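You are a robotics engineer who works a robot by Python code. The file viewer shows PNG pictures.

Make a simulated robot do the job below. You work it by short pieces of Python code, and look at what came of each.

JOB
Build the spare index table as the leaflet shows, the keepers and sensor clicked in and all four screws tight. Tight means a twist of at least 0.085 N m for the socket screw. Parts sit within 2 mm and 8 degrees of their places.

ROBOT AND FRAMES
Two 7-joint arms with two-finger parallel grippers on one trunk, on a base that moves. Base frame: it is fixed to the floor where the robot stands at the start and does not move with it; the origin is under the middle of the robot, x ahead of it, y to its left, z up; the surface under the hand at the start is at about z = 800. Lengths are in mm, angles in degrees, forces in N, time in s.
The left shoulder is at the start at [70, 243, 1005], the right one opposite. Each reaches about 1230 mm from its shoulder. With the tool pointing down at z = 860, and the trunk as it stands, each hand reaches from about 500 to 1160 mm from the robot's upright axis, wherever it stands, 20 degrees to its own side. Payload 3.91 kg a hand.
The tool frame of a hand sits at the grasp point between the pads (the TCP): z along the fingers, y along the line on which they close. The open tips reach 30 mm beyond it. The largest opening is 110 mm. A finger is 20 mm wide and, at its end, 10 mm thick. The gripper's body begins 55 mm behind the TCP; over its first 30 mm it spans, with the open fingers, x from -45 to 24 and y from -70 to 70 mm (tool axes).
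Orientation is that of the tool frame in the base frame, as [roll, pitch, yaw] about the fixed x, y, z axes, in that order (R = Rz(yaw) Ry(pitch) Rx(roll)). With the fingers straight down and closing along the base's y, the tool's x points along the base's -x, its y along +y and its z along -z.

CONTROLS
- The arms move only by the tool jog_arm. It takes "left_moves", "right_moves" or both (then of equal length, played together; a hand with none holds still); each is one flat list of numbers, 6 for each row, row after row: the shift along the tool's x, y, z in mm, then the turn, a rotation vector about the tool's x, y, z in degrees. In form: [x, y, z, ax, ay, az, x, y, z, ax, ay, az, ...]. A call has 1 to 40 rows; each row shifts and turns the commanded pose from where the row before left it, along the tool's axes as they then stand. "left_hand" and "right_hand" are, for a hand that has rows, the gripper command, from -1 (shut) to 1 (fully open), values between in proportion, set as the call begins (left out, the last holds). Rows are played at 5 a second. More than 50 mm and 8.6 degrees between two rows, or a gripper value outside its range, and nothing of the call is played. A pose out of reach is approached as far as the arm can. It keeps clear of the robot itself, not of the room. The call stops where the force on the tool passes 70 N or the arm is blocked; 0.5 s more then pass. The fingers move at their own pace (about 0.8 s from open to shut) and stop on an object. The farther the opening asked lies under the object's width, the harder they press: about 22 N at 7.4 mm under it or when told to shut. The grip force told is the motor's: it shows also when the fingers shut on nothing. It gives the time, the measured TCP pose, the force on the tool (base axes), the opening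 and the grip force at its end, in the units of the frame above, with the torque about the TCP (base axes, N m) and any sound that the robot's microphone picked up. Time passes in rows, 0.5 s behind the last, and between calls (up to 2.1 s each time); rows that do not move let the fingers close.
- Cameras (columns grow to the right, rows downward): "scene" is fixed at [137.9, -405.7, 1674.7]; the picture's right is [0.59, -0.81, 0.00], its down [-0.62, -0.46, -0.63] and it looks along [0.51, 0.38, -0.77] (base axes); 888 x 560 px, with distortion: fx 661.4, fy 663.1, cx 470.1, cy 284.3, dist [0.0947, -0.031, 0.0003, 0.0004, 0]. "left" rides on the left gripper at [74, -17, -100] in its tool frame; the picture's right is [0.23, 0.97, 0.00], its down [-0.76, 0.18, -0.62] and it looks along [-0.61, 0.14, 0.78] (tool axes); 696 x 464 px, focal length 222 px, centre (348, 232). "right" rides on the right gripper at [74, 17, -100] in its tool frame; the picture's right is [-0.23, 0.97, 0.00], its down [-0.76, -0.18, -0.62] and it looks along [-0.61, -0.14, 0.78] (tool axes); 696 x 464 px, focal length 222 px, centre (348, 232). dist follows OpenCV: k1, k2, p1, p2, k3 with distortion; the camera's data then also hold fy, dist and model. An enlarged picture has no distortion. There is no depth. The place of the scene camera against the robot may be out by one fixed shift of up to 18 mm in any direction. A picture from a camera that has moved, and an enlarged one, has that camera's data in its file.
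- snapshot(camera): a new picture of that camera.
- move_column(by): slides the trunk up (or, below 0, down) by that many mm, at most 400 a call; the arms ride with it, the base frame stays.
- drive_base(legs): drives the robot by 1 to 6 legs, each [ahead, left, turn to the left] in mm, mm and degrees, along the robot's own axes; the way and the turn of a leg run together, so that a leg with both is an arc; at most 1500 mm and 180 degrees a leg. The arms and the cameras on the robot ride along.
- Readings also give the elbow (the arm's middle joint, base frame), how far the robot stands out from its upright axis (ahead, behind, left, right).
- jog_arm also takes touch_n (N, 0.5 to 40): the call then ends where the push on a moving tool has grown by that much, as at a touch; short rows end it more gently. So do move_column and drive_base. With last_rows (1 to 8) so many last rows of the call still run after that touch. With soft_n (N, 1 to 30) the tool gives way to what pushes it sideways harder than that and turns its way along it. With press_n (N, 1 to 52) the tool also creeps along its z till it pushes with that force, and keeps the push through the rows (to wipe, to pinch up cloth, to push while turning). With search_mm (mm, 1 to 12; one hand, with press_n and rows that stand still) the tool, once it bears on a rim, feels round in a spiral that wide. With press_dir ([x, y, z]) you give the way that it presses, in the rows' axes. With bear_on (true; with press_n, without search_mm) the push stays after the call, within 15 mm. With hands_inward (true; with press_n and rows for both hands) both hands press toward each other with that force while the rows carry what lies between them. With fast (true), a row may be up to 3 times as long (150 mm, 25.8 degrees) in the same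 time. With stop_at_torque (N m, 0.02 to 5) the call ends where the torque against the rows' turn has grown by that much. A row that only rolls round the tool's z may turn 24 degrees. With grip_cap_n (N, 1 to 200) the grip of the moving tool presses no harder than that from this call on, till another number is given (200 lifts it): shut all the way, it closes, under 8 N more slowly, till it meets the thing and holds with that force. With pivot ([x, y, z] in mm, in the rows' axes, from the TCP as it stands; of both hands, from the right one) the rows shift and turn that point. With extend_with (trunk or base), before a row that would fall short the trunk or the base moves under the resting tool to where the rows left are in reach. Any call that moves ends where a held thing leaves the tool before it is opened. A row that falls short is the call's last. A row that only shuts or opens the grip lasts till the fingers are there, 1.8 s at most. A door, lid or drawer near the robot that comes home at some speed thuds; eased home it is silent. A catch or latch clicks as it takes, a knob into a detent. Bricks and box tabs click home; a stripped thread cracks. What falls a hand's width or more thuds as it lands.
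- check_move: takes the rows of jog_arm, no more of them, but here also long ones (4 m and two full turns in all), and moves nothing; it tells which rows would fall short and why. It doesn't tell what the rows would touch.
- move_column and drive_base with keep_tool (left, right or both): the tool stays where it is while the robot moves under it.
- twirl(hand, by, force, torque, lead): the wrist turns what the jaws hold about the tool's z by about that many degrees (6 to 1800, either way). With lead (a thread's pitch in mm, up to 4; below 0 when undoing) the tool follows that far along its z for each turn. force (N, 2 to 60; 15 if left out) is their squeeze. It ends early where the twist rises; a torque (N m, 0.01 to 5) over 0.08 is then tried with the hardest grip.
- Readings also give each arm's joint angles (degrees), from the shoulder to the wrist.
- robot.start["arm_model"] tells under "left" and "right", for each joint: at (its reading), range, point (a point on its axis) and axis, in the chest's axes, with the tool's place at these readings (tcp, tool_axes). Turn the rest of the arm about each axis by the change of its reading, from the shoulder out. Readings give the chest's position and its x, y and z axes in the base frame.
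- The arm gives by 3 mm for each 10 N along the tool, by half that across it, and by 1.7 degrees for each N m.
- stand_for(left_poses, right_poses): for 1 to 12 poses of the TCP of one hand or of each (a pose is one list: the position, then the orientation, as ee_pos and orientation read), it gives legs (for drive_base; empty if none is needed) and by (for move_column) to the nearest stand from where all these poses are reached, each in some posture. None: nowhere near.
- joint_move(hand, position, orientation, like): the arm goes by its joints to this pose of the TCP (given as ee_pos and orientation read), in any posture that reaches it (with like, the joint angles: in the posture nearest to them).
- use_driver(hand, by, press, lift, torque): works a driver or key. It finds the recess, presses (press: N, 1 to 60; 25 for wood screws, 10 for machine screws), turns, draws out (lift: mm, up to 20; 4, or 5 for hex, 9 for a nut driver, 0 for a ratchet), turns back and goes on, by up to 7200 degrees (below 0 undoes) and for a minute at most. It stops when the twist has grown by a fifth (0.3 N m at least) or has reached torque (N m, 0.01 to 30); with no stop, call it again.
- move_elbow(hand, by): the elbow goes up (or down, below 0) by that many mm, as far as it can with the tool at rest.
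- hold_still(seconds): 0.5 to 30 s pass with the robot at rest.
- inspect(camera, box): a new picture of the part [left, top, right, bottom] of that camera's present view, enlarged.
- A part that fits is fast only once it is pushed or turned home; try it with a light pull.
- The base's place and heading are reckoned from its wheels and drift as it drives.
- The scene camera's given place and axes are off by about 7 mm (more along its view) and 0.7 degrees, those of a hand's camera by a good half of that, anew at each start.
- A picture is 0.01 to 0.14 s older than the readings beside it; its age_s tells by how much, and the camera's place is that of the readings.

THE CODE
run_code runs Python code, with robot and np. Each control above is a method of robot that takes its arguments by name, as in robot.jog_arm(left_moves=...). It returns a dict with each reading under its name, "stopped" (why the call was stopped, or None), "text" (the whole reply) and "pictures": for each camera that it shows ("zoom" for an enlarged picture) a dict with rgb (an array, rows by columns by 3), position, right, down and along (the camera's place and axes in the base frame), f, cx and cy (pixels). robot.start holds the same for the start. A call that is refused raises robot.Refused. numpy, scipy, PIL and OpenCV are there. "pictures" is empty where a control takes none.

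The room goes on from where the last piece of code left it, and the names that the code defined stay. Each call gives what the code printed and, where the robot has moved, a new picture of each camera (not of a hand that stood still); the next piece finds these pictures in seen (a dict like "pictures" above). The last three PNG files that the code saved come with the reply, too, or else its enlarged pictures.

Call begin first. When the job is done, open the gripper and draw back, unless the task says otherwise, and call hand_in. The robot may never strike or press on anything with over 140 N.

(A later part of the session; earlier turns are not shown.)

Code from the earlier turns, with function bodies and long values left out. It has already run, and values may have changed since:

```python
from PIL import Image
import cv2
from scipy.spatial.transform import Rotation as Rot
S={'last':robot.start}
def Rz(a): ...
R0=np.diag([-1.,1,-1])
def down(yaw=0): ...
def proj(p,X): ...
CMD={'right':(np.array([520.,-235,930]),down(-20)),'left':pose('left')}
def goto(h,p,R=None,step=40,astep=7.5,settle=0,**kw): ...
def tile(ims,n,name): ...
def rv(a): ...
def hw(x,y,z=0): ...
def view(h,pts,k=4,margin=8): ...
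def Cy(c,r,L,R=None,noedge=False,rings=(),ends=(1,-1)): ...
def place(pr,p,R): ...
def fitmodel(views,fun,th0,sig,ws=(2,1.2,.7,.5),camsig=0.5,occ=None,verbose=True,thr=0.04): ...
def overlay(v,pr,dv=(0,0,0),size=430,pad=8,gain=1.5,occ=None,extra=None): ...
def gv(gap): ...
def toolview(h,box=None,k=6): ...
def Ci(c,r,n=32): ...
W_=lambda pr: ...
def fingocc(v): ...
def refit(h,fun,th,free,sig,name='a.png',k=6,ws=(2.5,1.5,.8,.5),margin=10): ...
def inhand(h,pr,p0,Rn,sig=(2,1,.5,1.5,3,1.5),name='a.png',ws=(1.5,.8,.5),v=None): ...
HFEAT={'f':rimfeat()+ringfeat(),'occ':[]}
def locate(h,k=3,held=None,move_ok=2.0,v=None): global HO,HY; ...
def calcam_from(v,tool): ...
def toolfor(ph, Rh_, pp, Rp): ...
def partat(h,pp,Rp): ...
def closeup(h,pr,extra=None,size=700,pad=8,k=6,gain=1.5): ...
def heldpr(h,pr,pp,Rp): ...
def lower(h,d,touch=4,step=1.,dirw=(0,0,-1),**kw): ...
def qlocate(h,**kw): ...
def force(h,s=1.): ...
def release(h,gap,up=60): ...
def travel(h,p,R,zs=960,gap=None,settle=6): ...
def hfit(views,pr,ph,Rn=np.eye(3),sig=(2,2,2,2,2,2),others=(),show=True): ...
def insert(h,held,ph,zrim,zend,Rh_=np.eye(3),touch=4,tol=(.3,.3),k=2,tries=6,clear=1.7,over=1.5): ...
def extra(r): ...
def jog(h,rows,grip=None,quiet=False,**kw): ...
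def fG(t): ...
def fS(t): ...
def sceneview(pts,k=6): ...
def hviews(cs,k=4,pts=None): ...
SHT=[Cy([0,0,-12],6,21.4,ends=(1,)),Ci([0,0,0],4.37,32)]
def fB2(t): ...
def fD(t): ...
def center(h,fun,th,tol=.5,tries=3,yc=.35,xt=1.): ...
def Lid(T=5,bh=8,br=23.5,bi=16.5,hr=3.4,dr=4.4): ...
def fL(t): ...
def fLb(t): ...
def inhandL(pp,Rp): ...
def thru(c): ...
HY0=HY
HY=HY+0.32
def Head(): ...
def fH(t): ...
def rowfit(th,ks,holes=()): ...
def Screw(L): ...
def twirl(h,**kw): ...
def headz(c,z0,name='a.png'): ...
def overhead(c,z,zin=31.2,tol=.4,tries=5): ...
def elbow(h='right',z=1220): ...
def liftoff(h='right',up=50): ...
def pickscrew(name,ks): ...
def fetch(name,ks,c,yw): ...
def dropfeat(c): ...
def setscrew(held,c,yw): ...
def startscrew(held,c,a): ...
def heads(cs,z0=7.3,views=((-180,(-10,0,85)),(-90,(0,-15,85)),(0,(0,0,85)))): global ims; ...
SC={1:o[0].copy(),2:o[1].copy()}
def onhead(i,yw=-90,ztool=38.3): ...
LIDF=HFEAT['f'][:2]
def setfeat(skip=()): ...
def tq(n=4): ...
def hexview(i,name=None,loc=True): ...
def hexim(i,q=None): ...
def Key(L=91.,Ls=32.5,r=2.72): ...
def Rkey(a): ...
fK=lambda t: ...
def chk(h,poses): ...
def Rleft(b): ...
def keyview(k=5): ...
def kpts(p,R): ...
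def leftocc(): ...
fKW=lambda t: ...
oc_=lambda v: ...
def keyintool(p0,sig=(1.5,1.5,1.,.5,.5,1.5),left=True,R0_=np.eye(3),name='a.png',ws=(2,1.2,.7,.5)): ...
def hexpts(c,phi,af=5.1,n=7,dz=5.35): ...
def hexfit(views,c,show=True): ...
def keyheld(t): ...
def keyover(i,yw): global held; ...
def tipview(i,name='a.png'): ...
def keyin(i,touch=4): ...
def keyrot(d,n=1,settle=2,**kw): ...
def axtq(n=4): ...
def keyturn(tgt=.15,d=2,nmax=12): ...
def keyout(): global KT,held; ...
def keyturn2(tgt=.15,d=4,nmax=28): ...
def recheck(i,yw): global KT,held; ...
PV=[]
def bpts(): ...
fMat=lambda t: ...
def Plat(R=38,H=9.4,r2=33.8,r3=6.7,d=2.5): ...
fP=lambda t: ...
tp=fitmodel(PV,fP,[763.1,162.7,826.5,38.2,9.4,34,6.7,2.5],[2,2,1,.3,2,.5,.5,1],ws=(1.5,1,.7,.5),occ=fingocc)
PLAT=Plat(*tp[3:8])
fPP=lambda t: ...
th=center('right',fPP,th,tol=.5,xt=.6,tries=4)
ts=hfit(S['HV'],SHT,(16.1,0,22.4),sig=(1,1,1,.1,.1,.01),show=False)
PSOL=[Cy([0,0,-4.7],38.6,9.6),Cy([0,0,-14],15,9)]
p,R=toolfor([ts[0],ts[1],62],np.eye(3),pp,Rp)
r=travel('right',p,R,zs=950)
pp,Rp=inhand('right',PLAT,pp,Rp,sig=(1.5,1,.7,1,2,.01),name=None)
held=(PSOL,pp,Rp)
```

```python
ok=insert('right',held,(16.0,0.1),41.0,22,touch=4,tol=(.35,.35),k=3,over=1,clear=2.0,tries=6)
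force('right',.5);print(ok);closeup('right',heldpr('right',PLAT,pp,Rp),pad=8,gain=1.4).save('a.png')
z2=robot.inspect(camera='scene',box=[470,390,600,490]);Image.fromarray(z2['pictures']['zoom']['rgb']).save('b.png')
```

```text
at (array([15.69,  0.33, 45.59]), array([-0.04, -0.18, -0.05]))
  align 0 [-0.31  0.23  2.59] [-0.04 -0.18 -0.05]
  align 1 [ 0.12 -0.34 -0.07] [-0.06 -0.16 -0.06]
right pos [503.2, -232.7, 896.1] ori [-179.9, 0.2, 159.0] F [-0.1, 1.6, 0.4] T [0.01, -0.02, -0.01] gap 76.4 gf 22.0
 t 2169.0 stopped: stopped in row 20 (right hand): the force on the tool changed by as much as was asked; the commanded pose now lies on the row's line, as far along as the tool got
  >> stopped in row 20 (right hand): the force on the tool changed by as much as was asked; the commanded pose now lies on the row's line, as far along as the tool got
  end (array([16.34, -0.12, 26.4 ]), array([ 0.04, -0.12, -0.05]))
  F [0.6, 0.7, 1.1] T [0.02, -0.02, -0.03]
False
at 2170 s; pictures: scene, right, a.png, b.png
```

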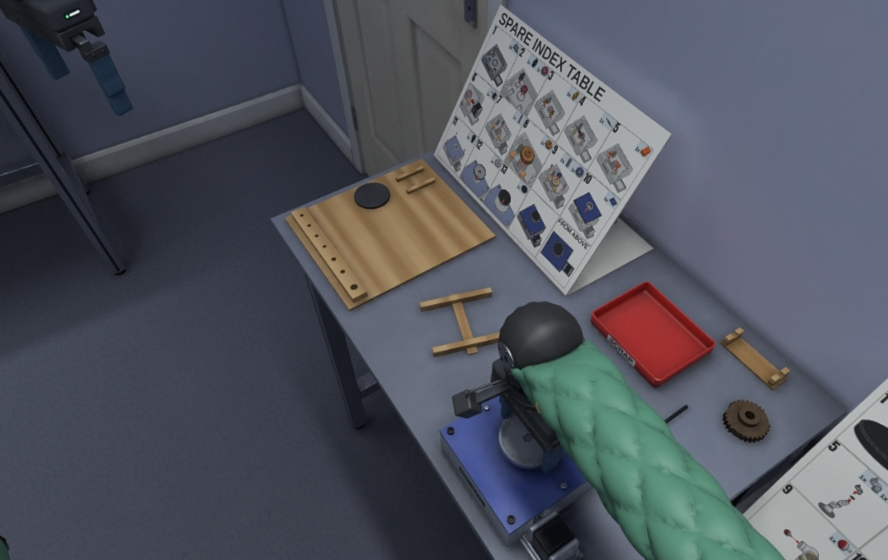

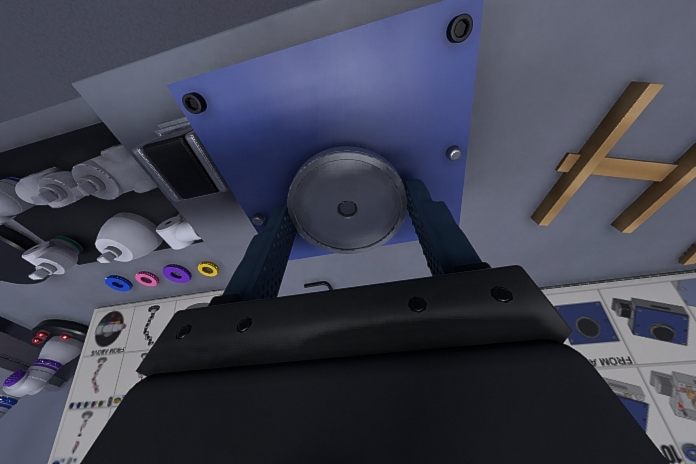

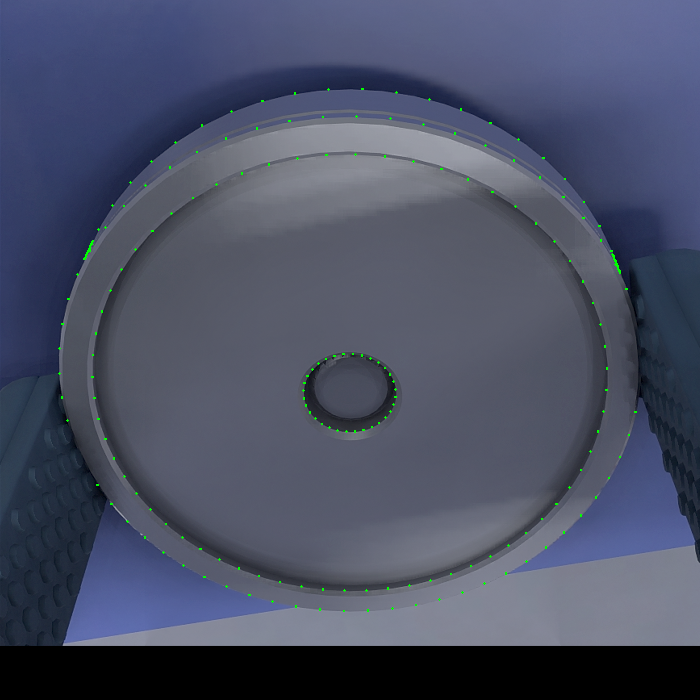

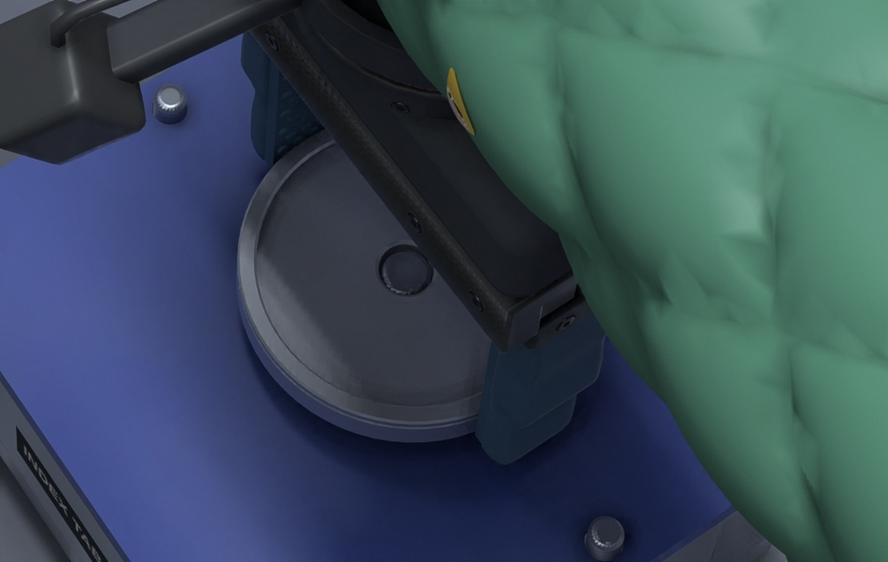

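```python
for j in range(5):
    r=jog('right',[[0,0,.6,0,0,0],[0]*6],quiet=True);extra(r);F=force('right',.5)
    if F[2]>7:break
qlocate('right',held=held,k=3);print(partat('right',pp,Rp))
r=jog('right',[[0,0,-.6,0,0,0]]*max(1,j)+[[0]*6],quiet=True);force('right',.5)
release('right',92,up=50)
HFEAT['f']=[LIDF[0]]+[Cy([*SC[i][:2],9.0],4.8,5.8) for i in range(4)];HFEAT['occ']=list(HFEAT['occ'])+[Cy([16,0,17],38.6,21,noedge=True)]
print(len(HFEAT['occ']))
HVP=hviews(((0,(16,0,90)),(-90,(10,-10,90)),(-180,(10,0,90))),k=5);ims=[]
hfit_=lambda views,pr,ph,sig:fitmodel(views,lambda t:W_(place(pr,t[:3],rv(t[3:]))),np.r_[ph,0,0,0],sig,camsig=.05,occ=fingocc,ws=(1.5,1,.6,.4))
tpl=hfit_(HVP,PLAT,(16,0,26.3),(1,1,2,1,1,.01))
tile([overlay(v,W_(place(PLAT,tpl[:3],rv(tpl[3:]))),size=500,occ=fingocc,gain=1.3) for v in HVP],3,'a.png')
```

```text
F [0.6, -0.9, 1.2] T [-0.03, -0.03, 0.02]
  F [-0.7, -0.1, 3.2] T [0.04, 0.01, -0.04]
  F [-1.6, -0.1, 3.4] T [0.0, 0.01, 0.01]
  F [-1.2, 0.2, 5.8] T [0.01, 0.03, 0.01]
  F [-1.6, 0.2, 6.0] T [-0.01, -0.02, -0.01]
(array([15.98,  0.13, 26.38]), array([-0.01, -0.12, -0.05]))
  F [0.0, -0.5, 0.3] T [-0.01, -0.01, 0.0]
right pos [502.9, -232.4, 895.7] ori [-179.8, 0.1, 159.0] F [0.4, -0.2, 0.4] T [-0.03, 0.01, 0.01] gap 92.3 gf 0.0
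 t 2176.9 stopped: None
5
fit [16.47 -0.1  26.11 -0.19 -0.04 -0.  ] sd [0.04 0.04 0.07 0.14 0.12 0.01] n 577 med 0.05
at 2188 s; pictures: scene, right, a.png
```

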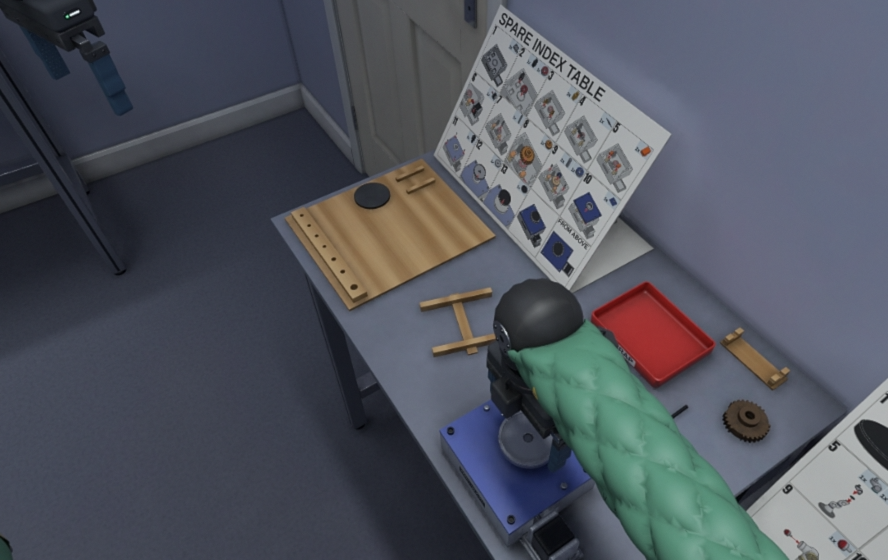

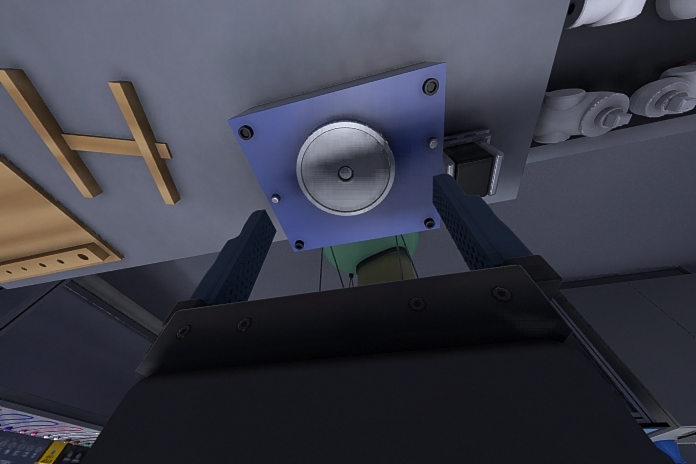

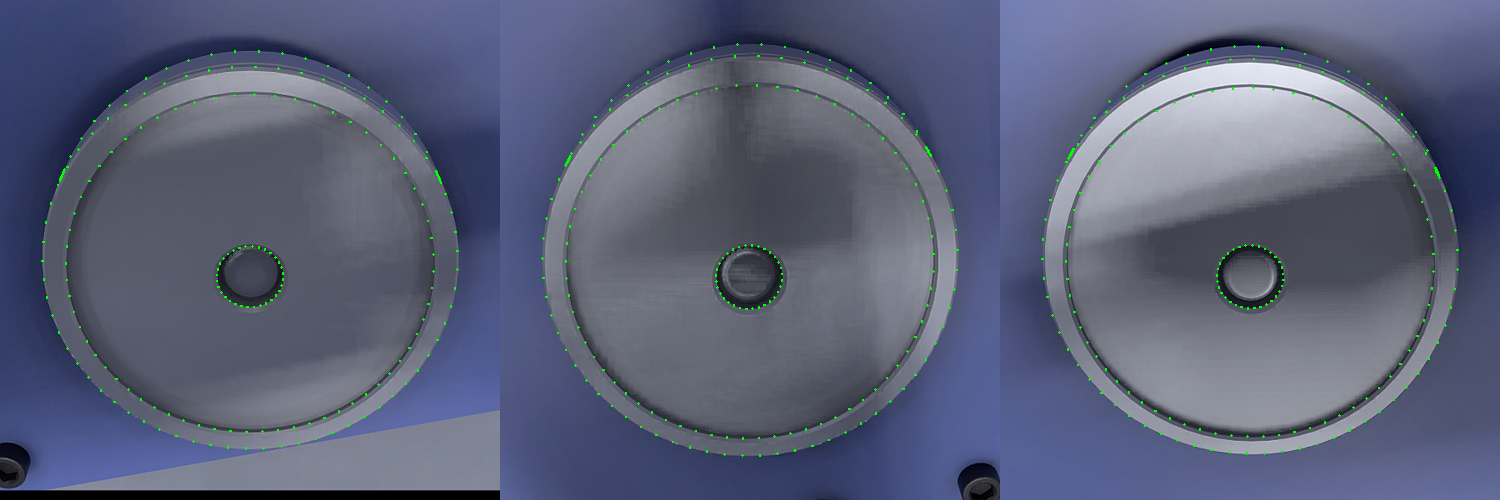

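```python
MV=[]
mp=[(773+i*40,276+j*40,811) for i in(-1,1) for j in(-1,1)]
for yw,p in ((HY0-60,(765,265,885)),(HY0,(773,276,872))):
    r=travel('right',np.array(p,float),down(yw),zs=980 if not MV else 885,gap=96);print(r['right_joint angles'],r['right_elbow'])
    MV.append(view('right',mp,6,6))
tm=fitmodel(MV+PV[:1],fMat,[773,275.8,813,33.3,4],[3,3,1.5,1,1.5],ws=(2,1.2,.7,.5),occ=fingocc);print(S['dv'])
tile([overlay(calcam_from(v,(v['tool'][0]+dv,v['tool'][1])),fMat(tm),size=700,occ=fingocc,gain=1.8,pad=15) for v,dv in list(zip(MV,S['dv']))],2,'a.png')
```

```text
right pos [765.6, 263.0, 885.8] ori [-179.7, -0.1, 98.9] F [0.2, 0.3, -0.5] T [0.01, 0.01, -0.02] gap 96.1 gf 0.1
 t 2195.2 stopped: None
[80.3, 1.2, -89.6, 63.3, -98.9, 85.5, -36.3] [494.3, -168.2, 1125.3]
right pos [773.8, 273.7, 872.3] ori [-180.0, 0.0, 158.9] F [0.1, 0.4, -0.7] T [0.02, -0.01, -0.03] gap 96.1 gf 0.1
 t 2198.2 stopped: None
[80.9, -0.6, -92.2, 60.1, -97.3, 83.3, -97.5] [491.7, -147.9, 1130.4]
fit [771.58 276.32 815.12  33.17   4.3 ] sd [0.37 0.32 0.79 0.15 0.26] n 242 med 0.02
[[ 0.81 -0.86  0.15]
 [ 0.32  0.48  0.03]
 [-1.08  0.37 -0.42]]
at 2198 s; pictures: scene, right, a.png
```

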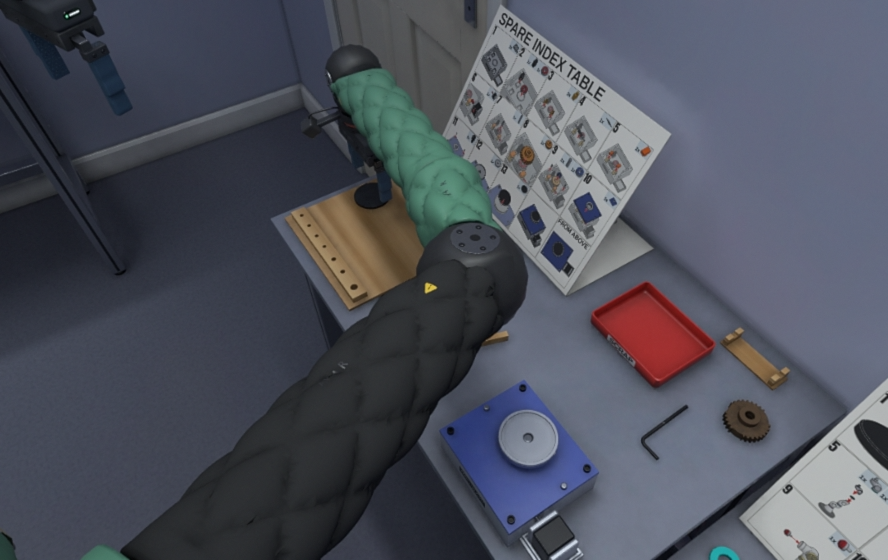

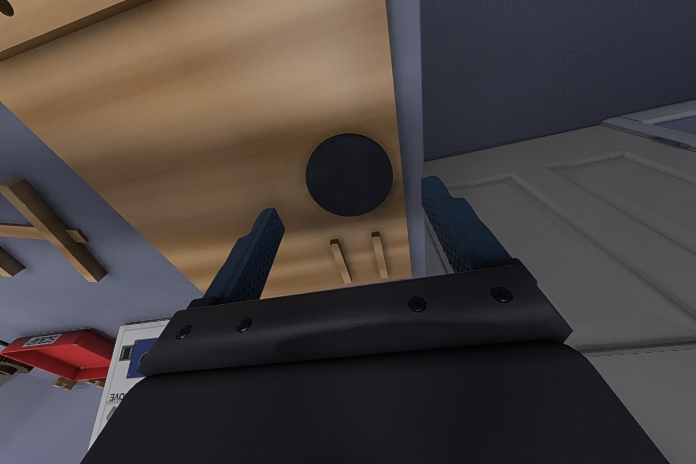

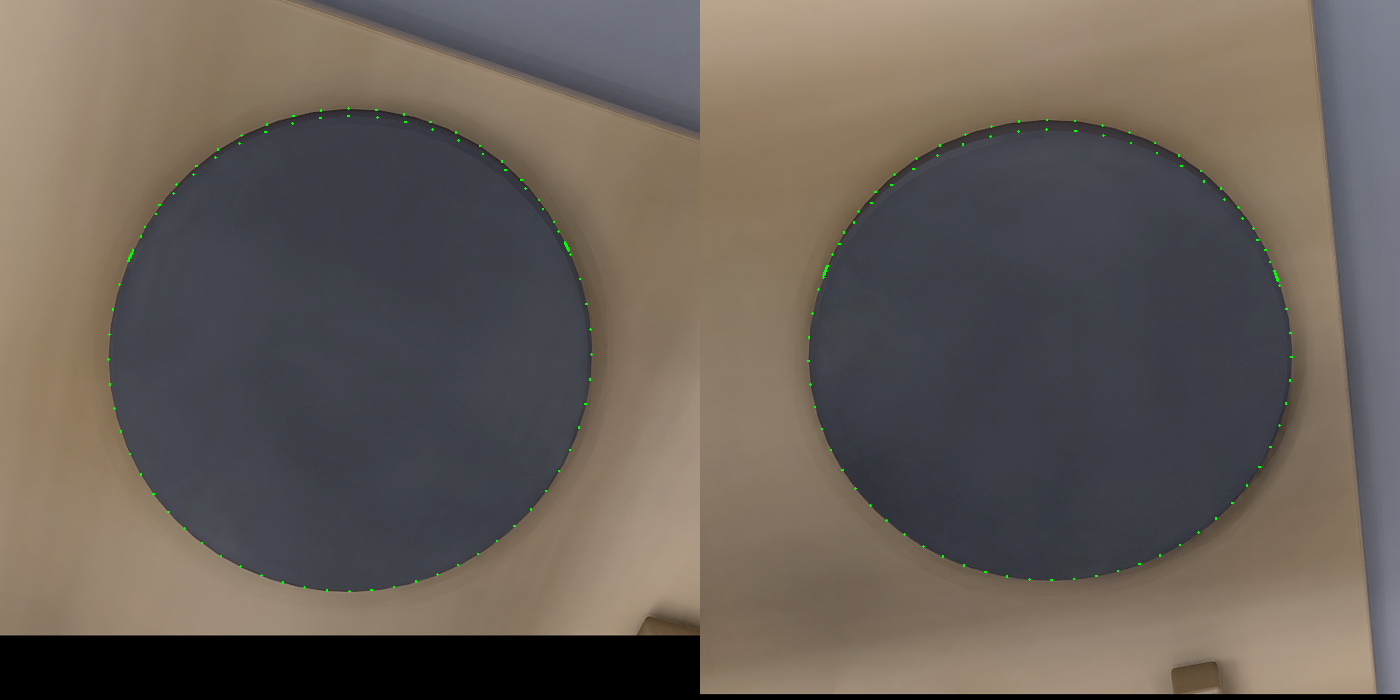

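```python
r=goto('right',np.r_[tm[:2]-[.3,.5],848],down(HY0),step=5,touch_n=4,settle=3,grip=gv(78));extra(r)
th=refit('right',fMat,tm,[0,1,2],[2,2,1],name=None);p,R=CMD['right'];S['pin']=R.T@(th[:3]-p);print(th,S['pin'])
th=center('right',fMat,th,tol=.6,xt=.7,tries=4)
r=lower('right',12,3,step=.7);force('right',.5)
v=toolview('right',[280,130,420,260]);fMt=lambda t:place([Cy([0,0,t[3]/2],t[2],t[3])],[t[0],t[1],30.0],R0)
tt=fitmodel([v],fMt,[0,.3,33.4,4.5],[2,2,1,1.5],camsig=.001,occ=fingocc,ws=(2,1.2,.7,.5));overlay(v,fMt(tt),size=700,occ=fingocc,gain=1.8,pad=15).save('a.png')
```

```text
right pos [772.1, 273.8, 848.8] ori [-179.9, -0.1, 158.9] F [0.1, -0.5, 0.4] T [-0.02, -0.02, -0.02] gap 77.9 gf 0.1
 t 2200.0 stopped: None
fit [771.12 275.42 814.77] sd [0.07 0.06 0.16] n 83 med 0.02
[771.12 275.42 814.77  33.17   4.3 ] [ 2.26  2.52 33.79]
fit [771.3  276.13] sd [0.05 0.05] n 83 med 0.03
in tool [ 0.02  0.43 34.03]
right pos [769.9, 277.0, 837.4] ori [-179.8, 0.0, 159.1] F [-0.4, 0.6, 0.1] T [-0.01, -0.04, -0.02] gap 77.9 gf 0.0
 t 2205.1 stopped: stopped in row 18 (right hand): the force on the tool changed by as much as was asked; the commanded pose now lies on the row's line, as far along as the tool got
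  >> stopped in row 18 (right hand): the force on the tool changed by as much as was asked; the commanded pose now lies on the row's line, as far along as the tool got
  F [-0.1, 0.5, -0.6] T [0.0, -0.03, -0.01]
fit [-0.7   0.5  33.81  4.61] sd [0.19 0.06 0.11 0.33] n 82 med 0.02
at 2206 s; pictures: scene, right, a.png
```

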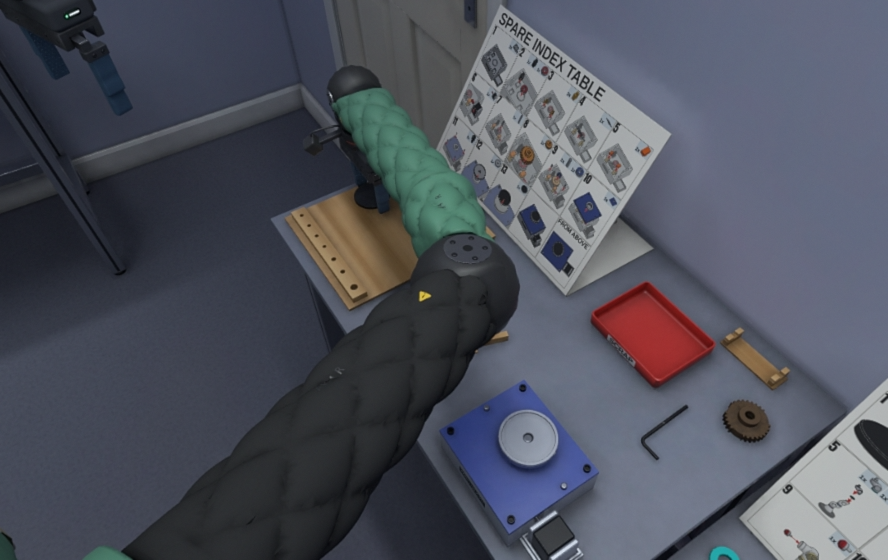

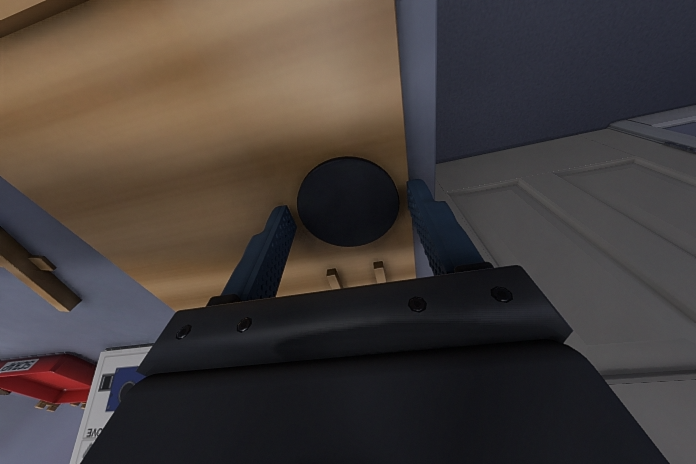

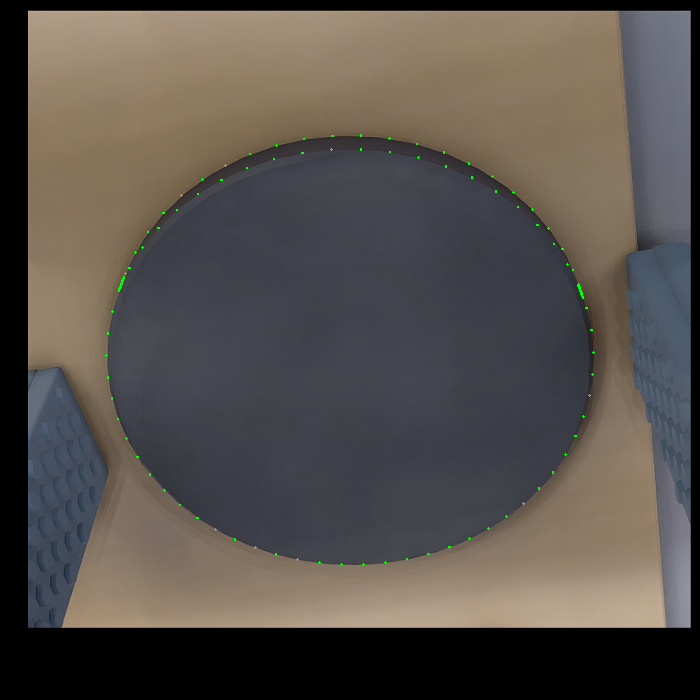

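```python
MAT=[Cy([0,0,tt[3]/2],tt[2],tt[3])]
r=jog('right',[[-.3,0,-.65,0,0,0]]*2+[[0]*6]*3,quiet=True)
p1,R1=inhand('right',MAT,np.array([0,.4,31.3]),R0,sig=(1.5,1,1.5,.05,.05,.01),name=None);print(p1)
if 30.6<p1[2]<32:
    r=jog('right',[[0]*6]*8,grip=-1,grip_cap_n=14);extra(r);force('right',.5)
    r=lower('right',10,6,step=1.5,dirw=(0,0,1));force('right',.5)
    pp,Rp=inhand('right',MAT,p1,R0,sig=(1.5,1,1,1,2,.01));print(pp)
```

```text
fit [-0.49 -0.02 31.16 -0.   -0.   -0.  ] sd [0.09 0.05 0.16 0.05 0.05 0.01] n 82 med 0.02
[-0.49 -0.02 31.16]
right pos [772.4, 275.6, 838.6] ori [-179.9, 0.1, 159.0] F [0.7, 0.6, -0.1] T [0.02, -0.02, 0.02] gap 65.8 gf 12.6
 t 2209.0 stopped: None
  F [-0.8, -0.7, 0.5] T [-0.02, -0.02, -0.01]
right pos [772.2, 277.0, 848.5] ori [-179.9, 0.1, 159.0] F [0.0, -0.6, 0.5] T [-0.02, 0.02, -0.01] gap 65.8 gf 12.4
 t 2211.4 stopped: None
  F [0.8, 0.0, -0.7] T [-0.01, 0.01, 0.02]
fit [-0.87 -0.03 31.06  0.03 -0.06  0.  ] sd [0.16 0.09 0.3  0.36 0.39 0.01] n 65 med 0.01
[-0.87 -0.03 31.06]
at 2212 s; pictures: scene, right, a.png
```

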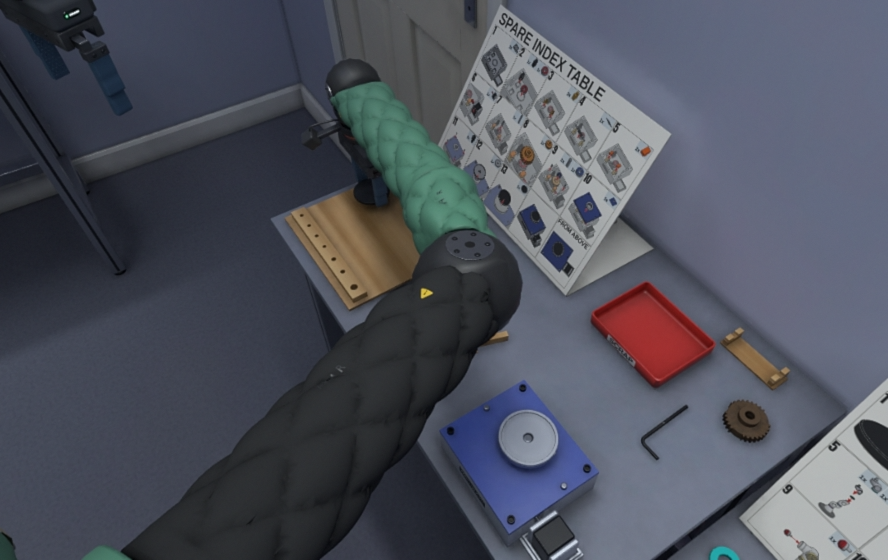

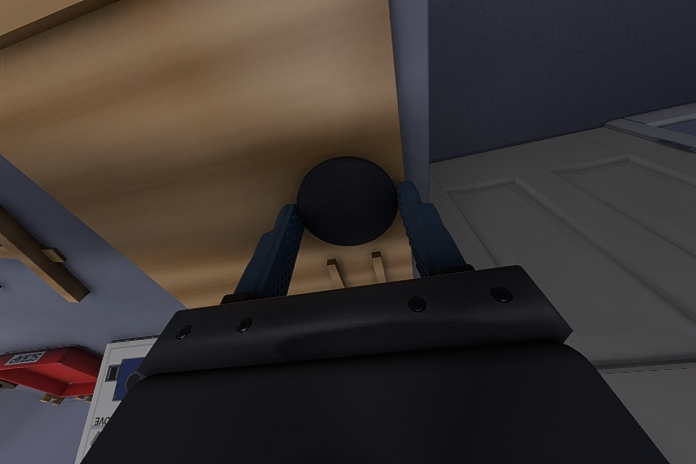

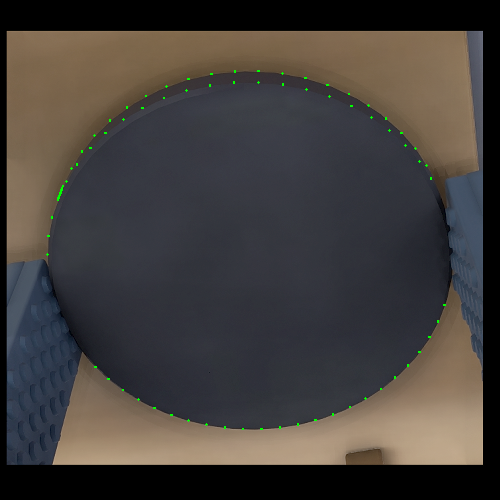

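```python
MAT=[Cy([0,0,.8+2.25],33.17,4.5)]
pp,Rp=inhand('right',MAT,np.array([.5,.3,29.5]),R0,sig=(1.5,1,1.5,1,2,.01),name=None);print(pp)
MSOL=[Cy([0,0,3],33.4,6.2)];held=(MSOL,pp,Rp)
p,R=toolfor([tpl[0],tpl[1],45],np.eye(3),pp,Rp)
r=travel('right',p,R,zs=950);print(r['right_joint angles'],r['right_elbow'])
pp,Rp=inhand('right',MAT,pp,Rp,sig=(1.5,1,1,1,2,.01),name=None);held=(MSOL,pp,Rp)
locate('right',held=held);print(partat('right',pp,Rp));tile([S['ih'],S['hv'].resize((500,500))],2,'a.png')
z2=robot.inspect(camera='scene',box=[470,385,600,485]);i1=Image.fromarray(z2['pictures']['zoom']['rgb'])
z2=robot.inspect(camera='scene',box=[320,150,450,250]);i2=Image.fromarray(z2['pictures']['zoom']['rgb']);tile([i1,i2],2,'b.png')
```

```text
fit [ 0.6   0.34 29.4   0.02 -0.1  -0.  ] sd [0.16 0.09 0.3  0.36 0.39 0.01] n 66 med 0.01
[ 0.6   0.34 29.4 ]
right pos [501.7, -234.1, 921.2] ori [-180.0, -0.2, 159.0] F [-0.6, 0.0, 0.3] T [0.02, 0.03, 0.01] gap 65.8 gf 13.1
 t 2219.4 stopped: None
[81.6, 63.1, -93.3, 125.1, -99.6, 83.2, -96.2] [235.8, -658.4, 1180.2]
fit [ 0.59  0.33 29.41  0.02 -0.   -0.  ] sd [0.16 0.09 0.29 0.35 0.37 0.01] n 66 med 0.01
housing seen at offset [ 0.46 -0.6   1.02] yaw -0.06 sd [0.03 0.04 0.1  0.02]
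(array([15.86, -0.22, 43.31]), array([-0.09,  0.08, -0.08]))
at 2219 s; pictures: scene, right, a.png, b.png
```

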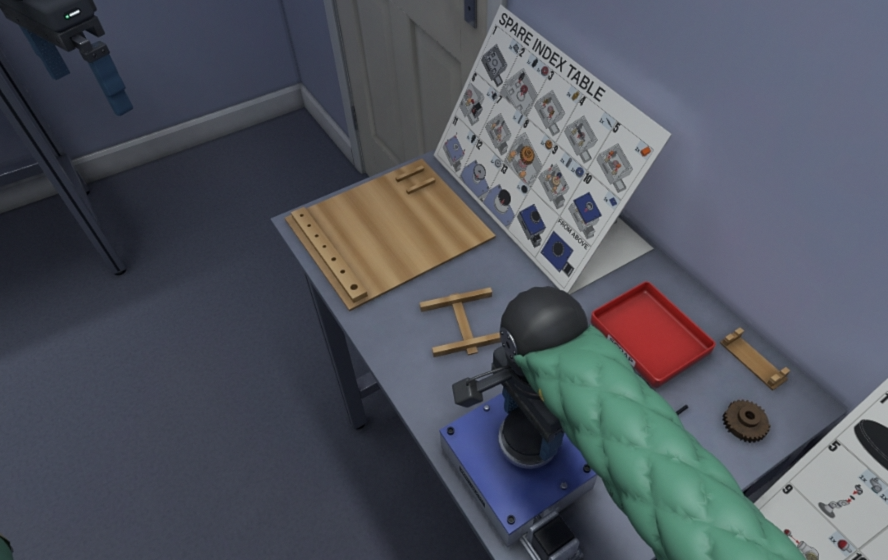

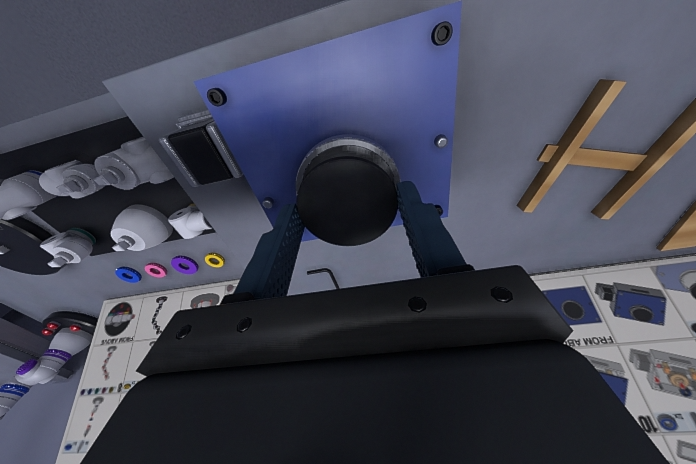

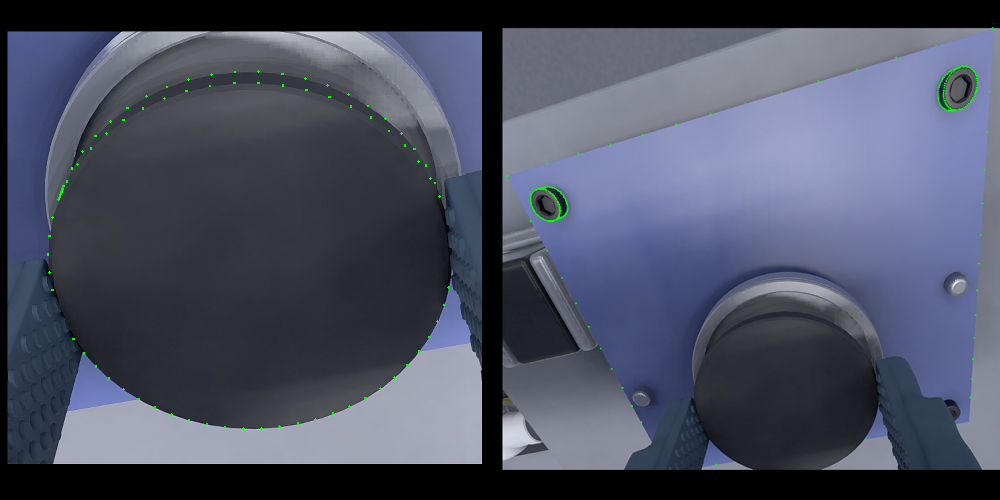

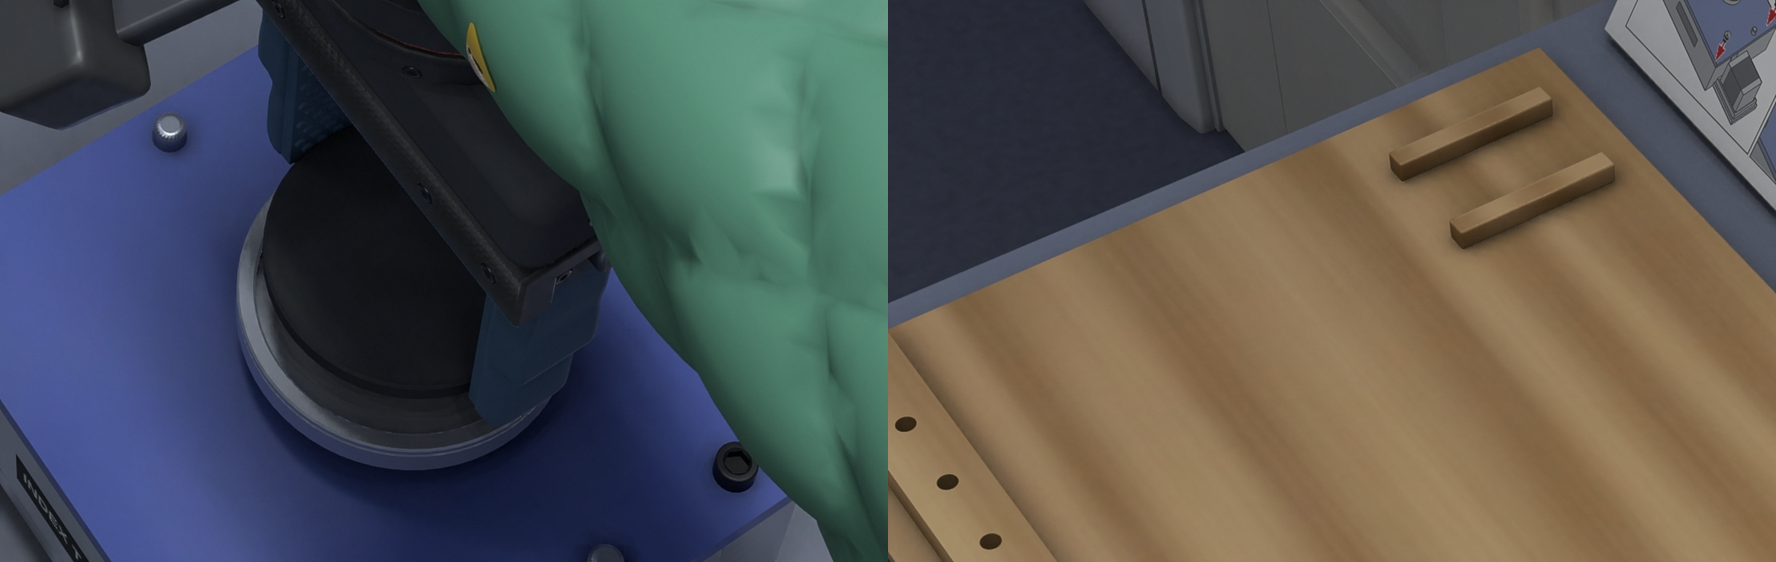

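```python
ok=insert('right',held,(16.35,-0.05),26.8,24,touch=3,tol=(.3,.3),k=3,over=1,clear=1.8,tries=8)
force('right',.5);closeup('right',heldpr('right',MAT,pp,Rp),pad=12,gain=1.6).save('a.png')
z2=robot.inspect(camera='scene',box=[480,400,580,480]);Image.fromarray(z2['pictures']['zoom']['rgb']).save('b.png')
```

```text
at (array([16.13, -0.32, 30.15]), array([-0.08,  0.05, -0.08]))
  align 0 [-0.22 -0.27  1.55] [-0.08  0.05 -0.08]
  align 1 [0.35 0.43 0.24] [-0.13  0.06 -0.08]
  nudge [ 0.66  0.15 -0.09] [0.4, 0.7, -0.2]
  nudge [-0.29 -0.5   0.53] [-0.2, -0.1, -0.4]
  nudge [-0.04  0.41 -0.12] [-0.1, 0.8, 0.8]
  nudge [ 0.25  0.14 -0.44] [-0.2, 0.2, -0.2]
right pos [504.3, -234.5, 903.5] ori [-180.0, -0.1, 159.0] F [-0.5, 0.0, 0.6] T [0.03, -0.01, -0.05] gap 65.8 gf 12.3
 t 2229.3 stopped: stopped in row 5 (right hand): the force on the tool changed by as much as was asked; the commanded pose now lies on the row's line, as far along as the tool got
  >> stopped in row 5 (right hand): the force on the tool changed by as much as was asked; the commanded pose now lies on the row's line, as far along as the tool got
  end (array([16.65, -0.05, 26.5 ]), array([-0.04,  0.08, -0.08]))
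  F [-0.1, 0.8, 1.3] T [0.03, -0.05, -0.02]
at 2230 s; pictures: scene, right, a.png, b.png
```

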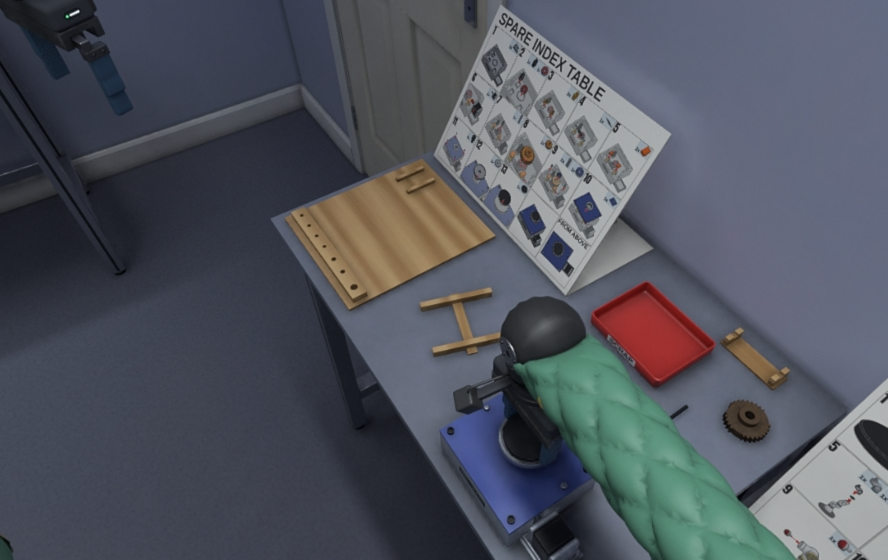

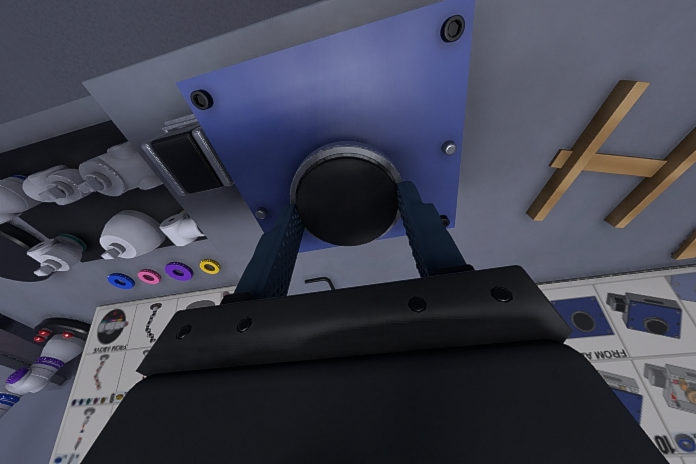

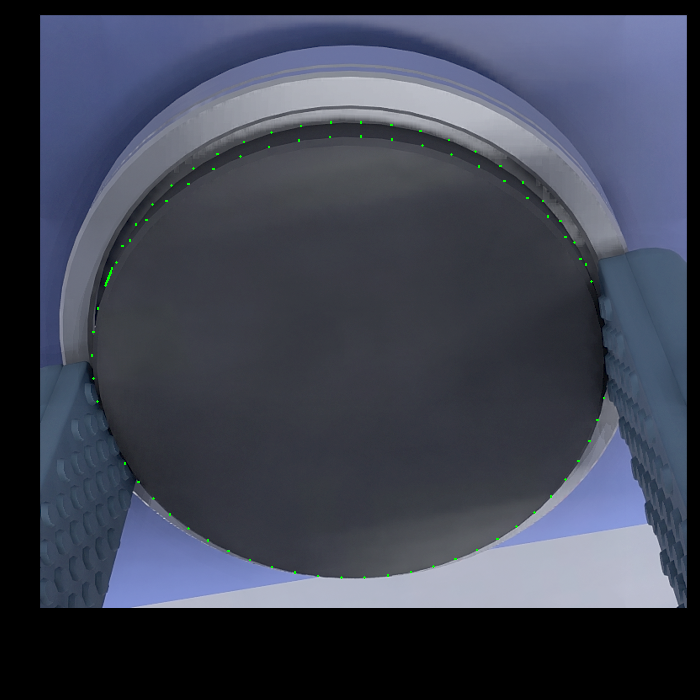

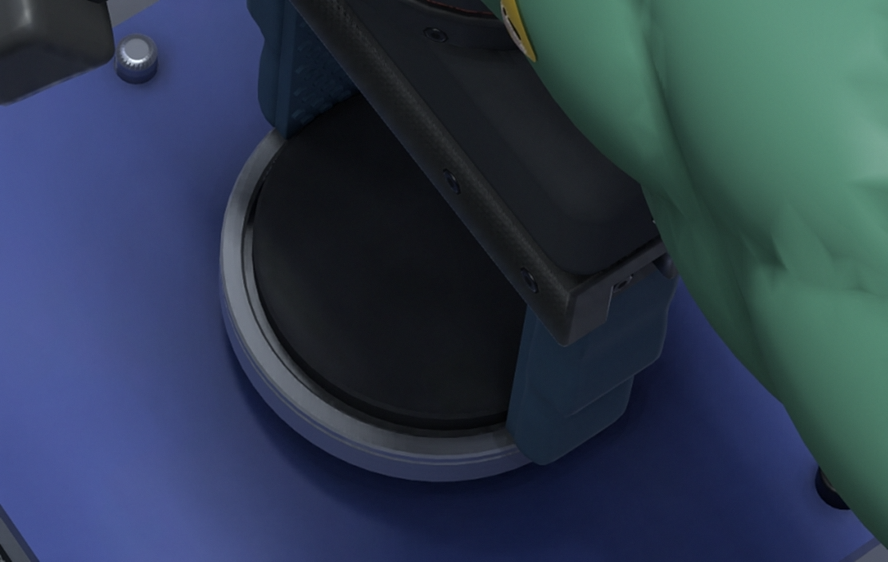

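```python
r=jog('right',[[0]*6]*5,grip=gv(76),grip_cap_n=200);extra(r)
r=jog('right',[[0,0,-3,0,0,0]]*3+[[0,0,-12,0,0,0]]*3);extra(r)
HFEAT['occ']=list(HFEAT['occ'])+[Cy([16,0,27],34,8,noedge=True)]
HVM=hviews(((0,(30,0,92)),(-90,(16,-20,92)),(-180,(0,0,92))),k=6)
tmm=hfit_(HVM,MAT,(16.4,0,24.5),(1,1,2,2,2,.01))
tpl2=fitmodel(HVM,lambda t:W_(place(PLAT[:2],t[:3],rv(t[3:]))),np.r_[16.4,0,26.1,0,0,0],(1,1,2,1,1,.01),camsig=.05,occ=lambda v:fingocc(v)+W_([Cy([*tmm[:2],tmm[2]+3],33.2,6,noedge=True)]),ws=(1.5,1,.6,.4))
tile([overlay(v,W_(place(MAT,tmm[:3],rv(tmm[3:]))),size=520,occ=fingocc,gain=1.5,pad=9) for v in HVM],3,'a.png')
```

```text
right pos [503.8, -234.7, 903.3] ori [179.6, 0.1, 159.0] F [0.1, 0.7, -0.2] T [-0.01, 0.02, 0.01] gap 75.5 gf 0.1
 t 2231.2 stopped: None
right pos [502.9, -235.1, 948.1] ori [179.6, 0.1, 159.0] F [-0.2, 0.2, -0.4] T [0.0, 0.0, 0.02] gap 75.5 gf 0.1
 t 2232.8 stopped: None
fit [16.8   0.15 24.79 -1.07  0.23 -0.  ] sd [0.05 0.05 0.12 0.31 0.28 0.01] n 232 med 0.09
fit [16.19 -0.37 26.03  0.9  -0.55  0.  ] sd [0.05 0.05 0.1  0.21 0.19 0.01] n 282 med 0.09
at 2241 s; pictures: scene, right, a.png
```

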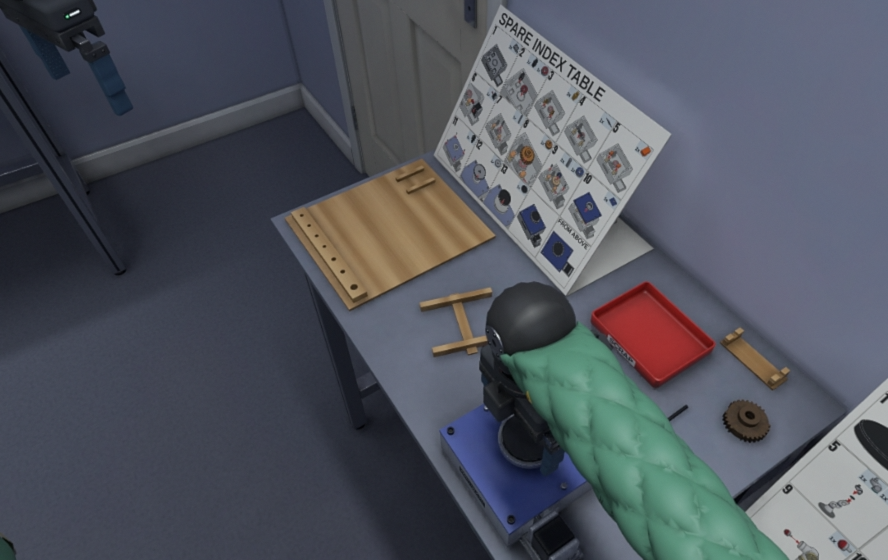

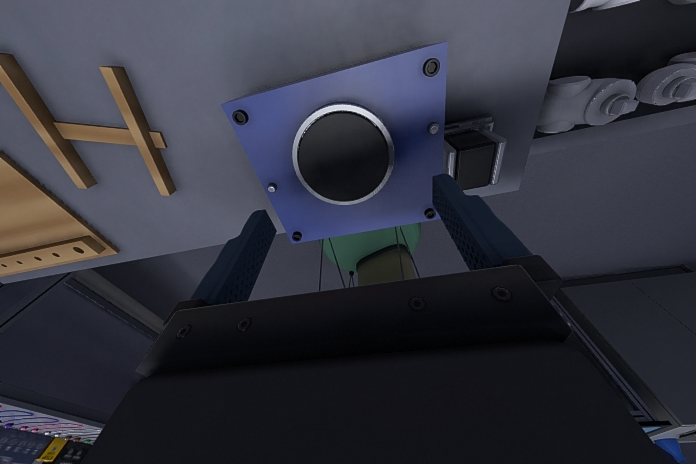

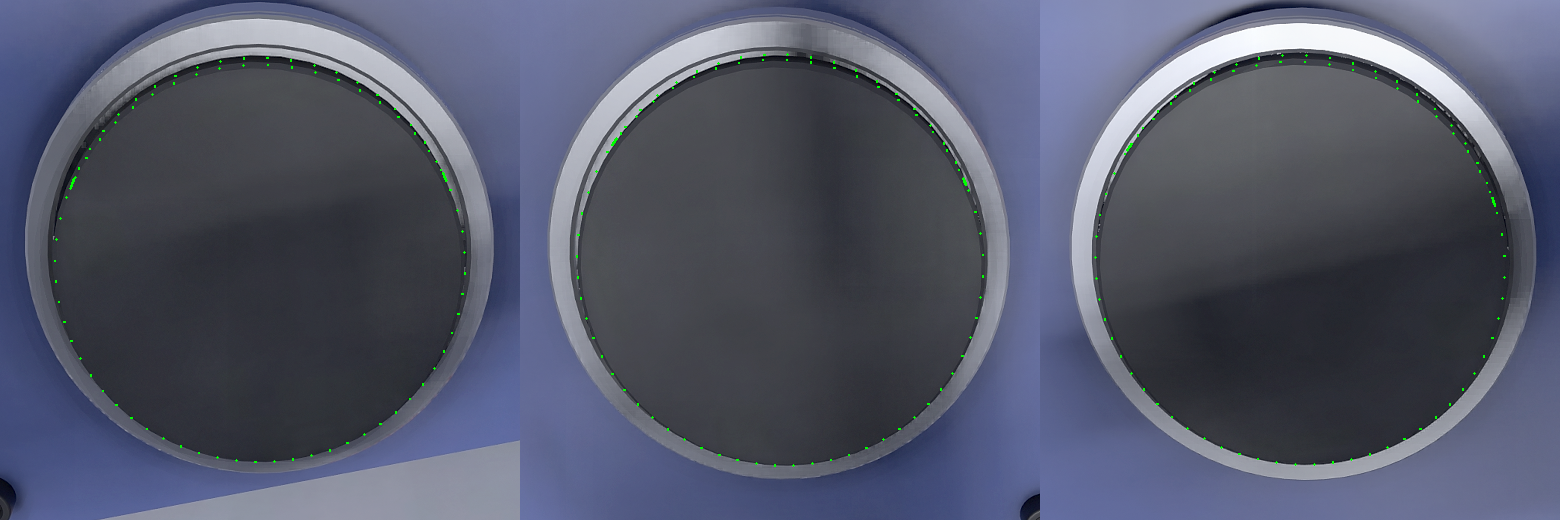

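```python
def sidev(yw,dist=95,z=62,tilt=0):
    c=np.array([16,0,z])+Rz(yw)@[-dist,0,0]
    travel('right',hw(*c),down(HY+yw),zs=945,settle=5,gap=110)
    v=view('right',[hw(i*72,j*82) for i in(-1,1) for j in(1,-1)],6,3);return qlocate('right',v=v)
SV=[sidev(yw,60,55) for yw in(-180,-90,0)]
def crop(v,c,w=46,h=30,size=780,gain=1.6):
    o=np.array(v['position']);P=hw(*c);al=(P-o)/np.linalg.norm(P-o);rt=np.cross(al,[0,0,1]);rt/=np.linalg.norm(rt);up=np.cross(rt,al)
    uu,vv=np.meshgrid(np.linspace(-w,w,size),np.linspace(h,-h,int(size*h/w)));m=proj(v,P+uu[...,None]*rt+vv[...,None]*up).astype(np.float32)
    im=cv2.remap(v['rgb'],m[...,0],m[...,1],cv2.INTER_CUBIC);return Image.fromarray((255*(im/255.)**(1/gain)).astype(np.uint8))
z2=robot.inspect(camera='scene',box=[480,400,580,480]);i2=Image.fromarray(z2['pictures']['zoom']['rgb'])
tile([crop(v,(16,0,24),h=36) for v in SV]+[i2.resize((780,610))],2,'a.png')
```

```text
right pos [559.2, -255.4, 904.0] ori [-180.0, 0.0, -21.0] F [0.2, -0.7, -0.8] T [0.04, -0.02, 0.01] gap 109.5 gf 0.0
 t 2243.7 stopped: None
right pos [524.0, -176.1, 902.2] ori [179.6, 0.2, 68.8] F [-0.2, -0.2, -0.3] T [-0.02, 0.01, 0.05] gap 109.5 gf 0.1
 t 2248.4 stopped: None
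right pos [445.8, -212.3, 903.7] ori [179.9, -0.2, 159.4] F [-0.2, 0.5, -0.1] T [-0.02, 0.02, -0.02] gap 109.5 gf 0.0
 t 2253.3 stopped: None
at 2253 s; pictures: scene, right, a.png
```

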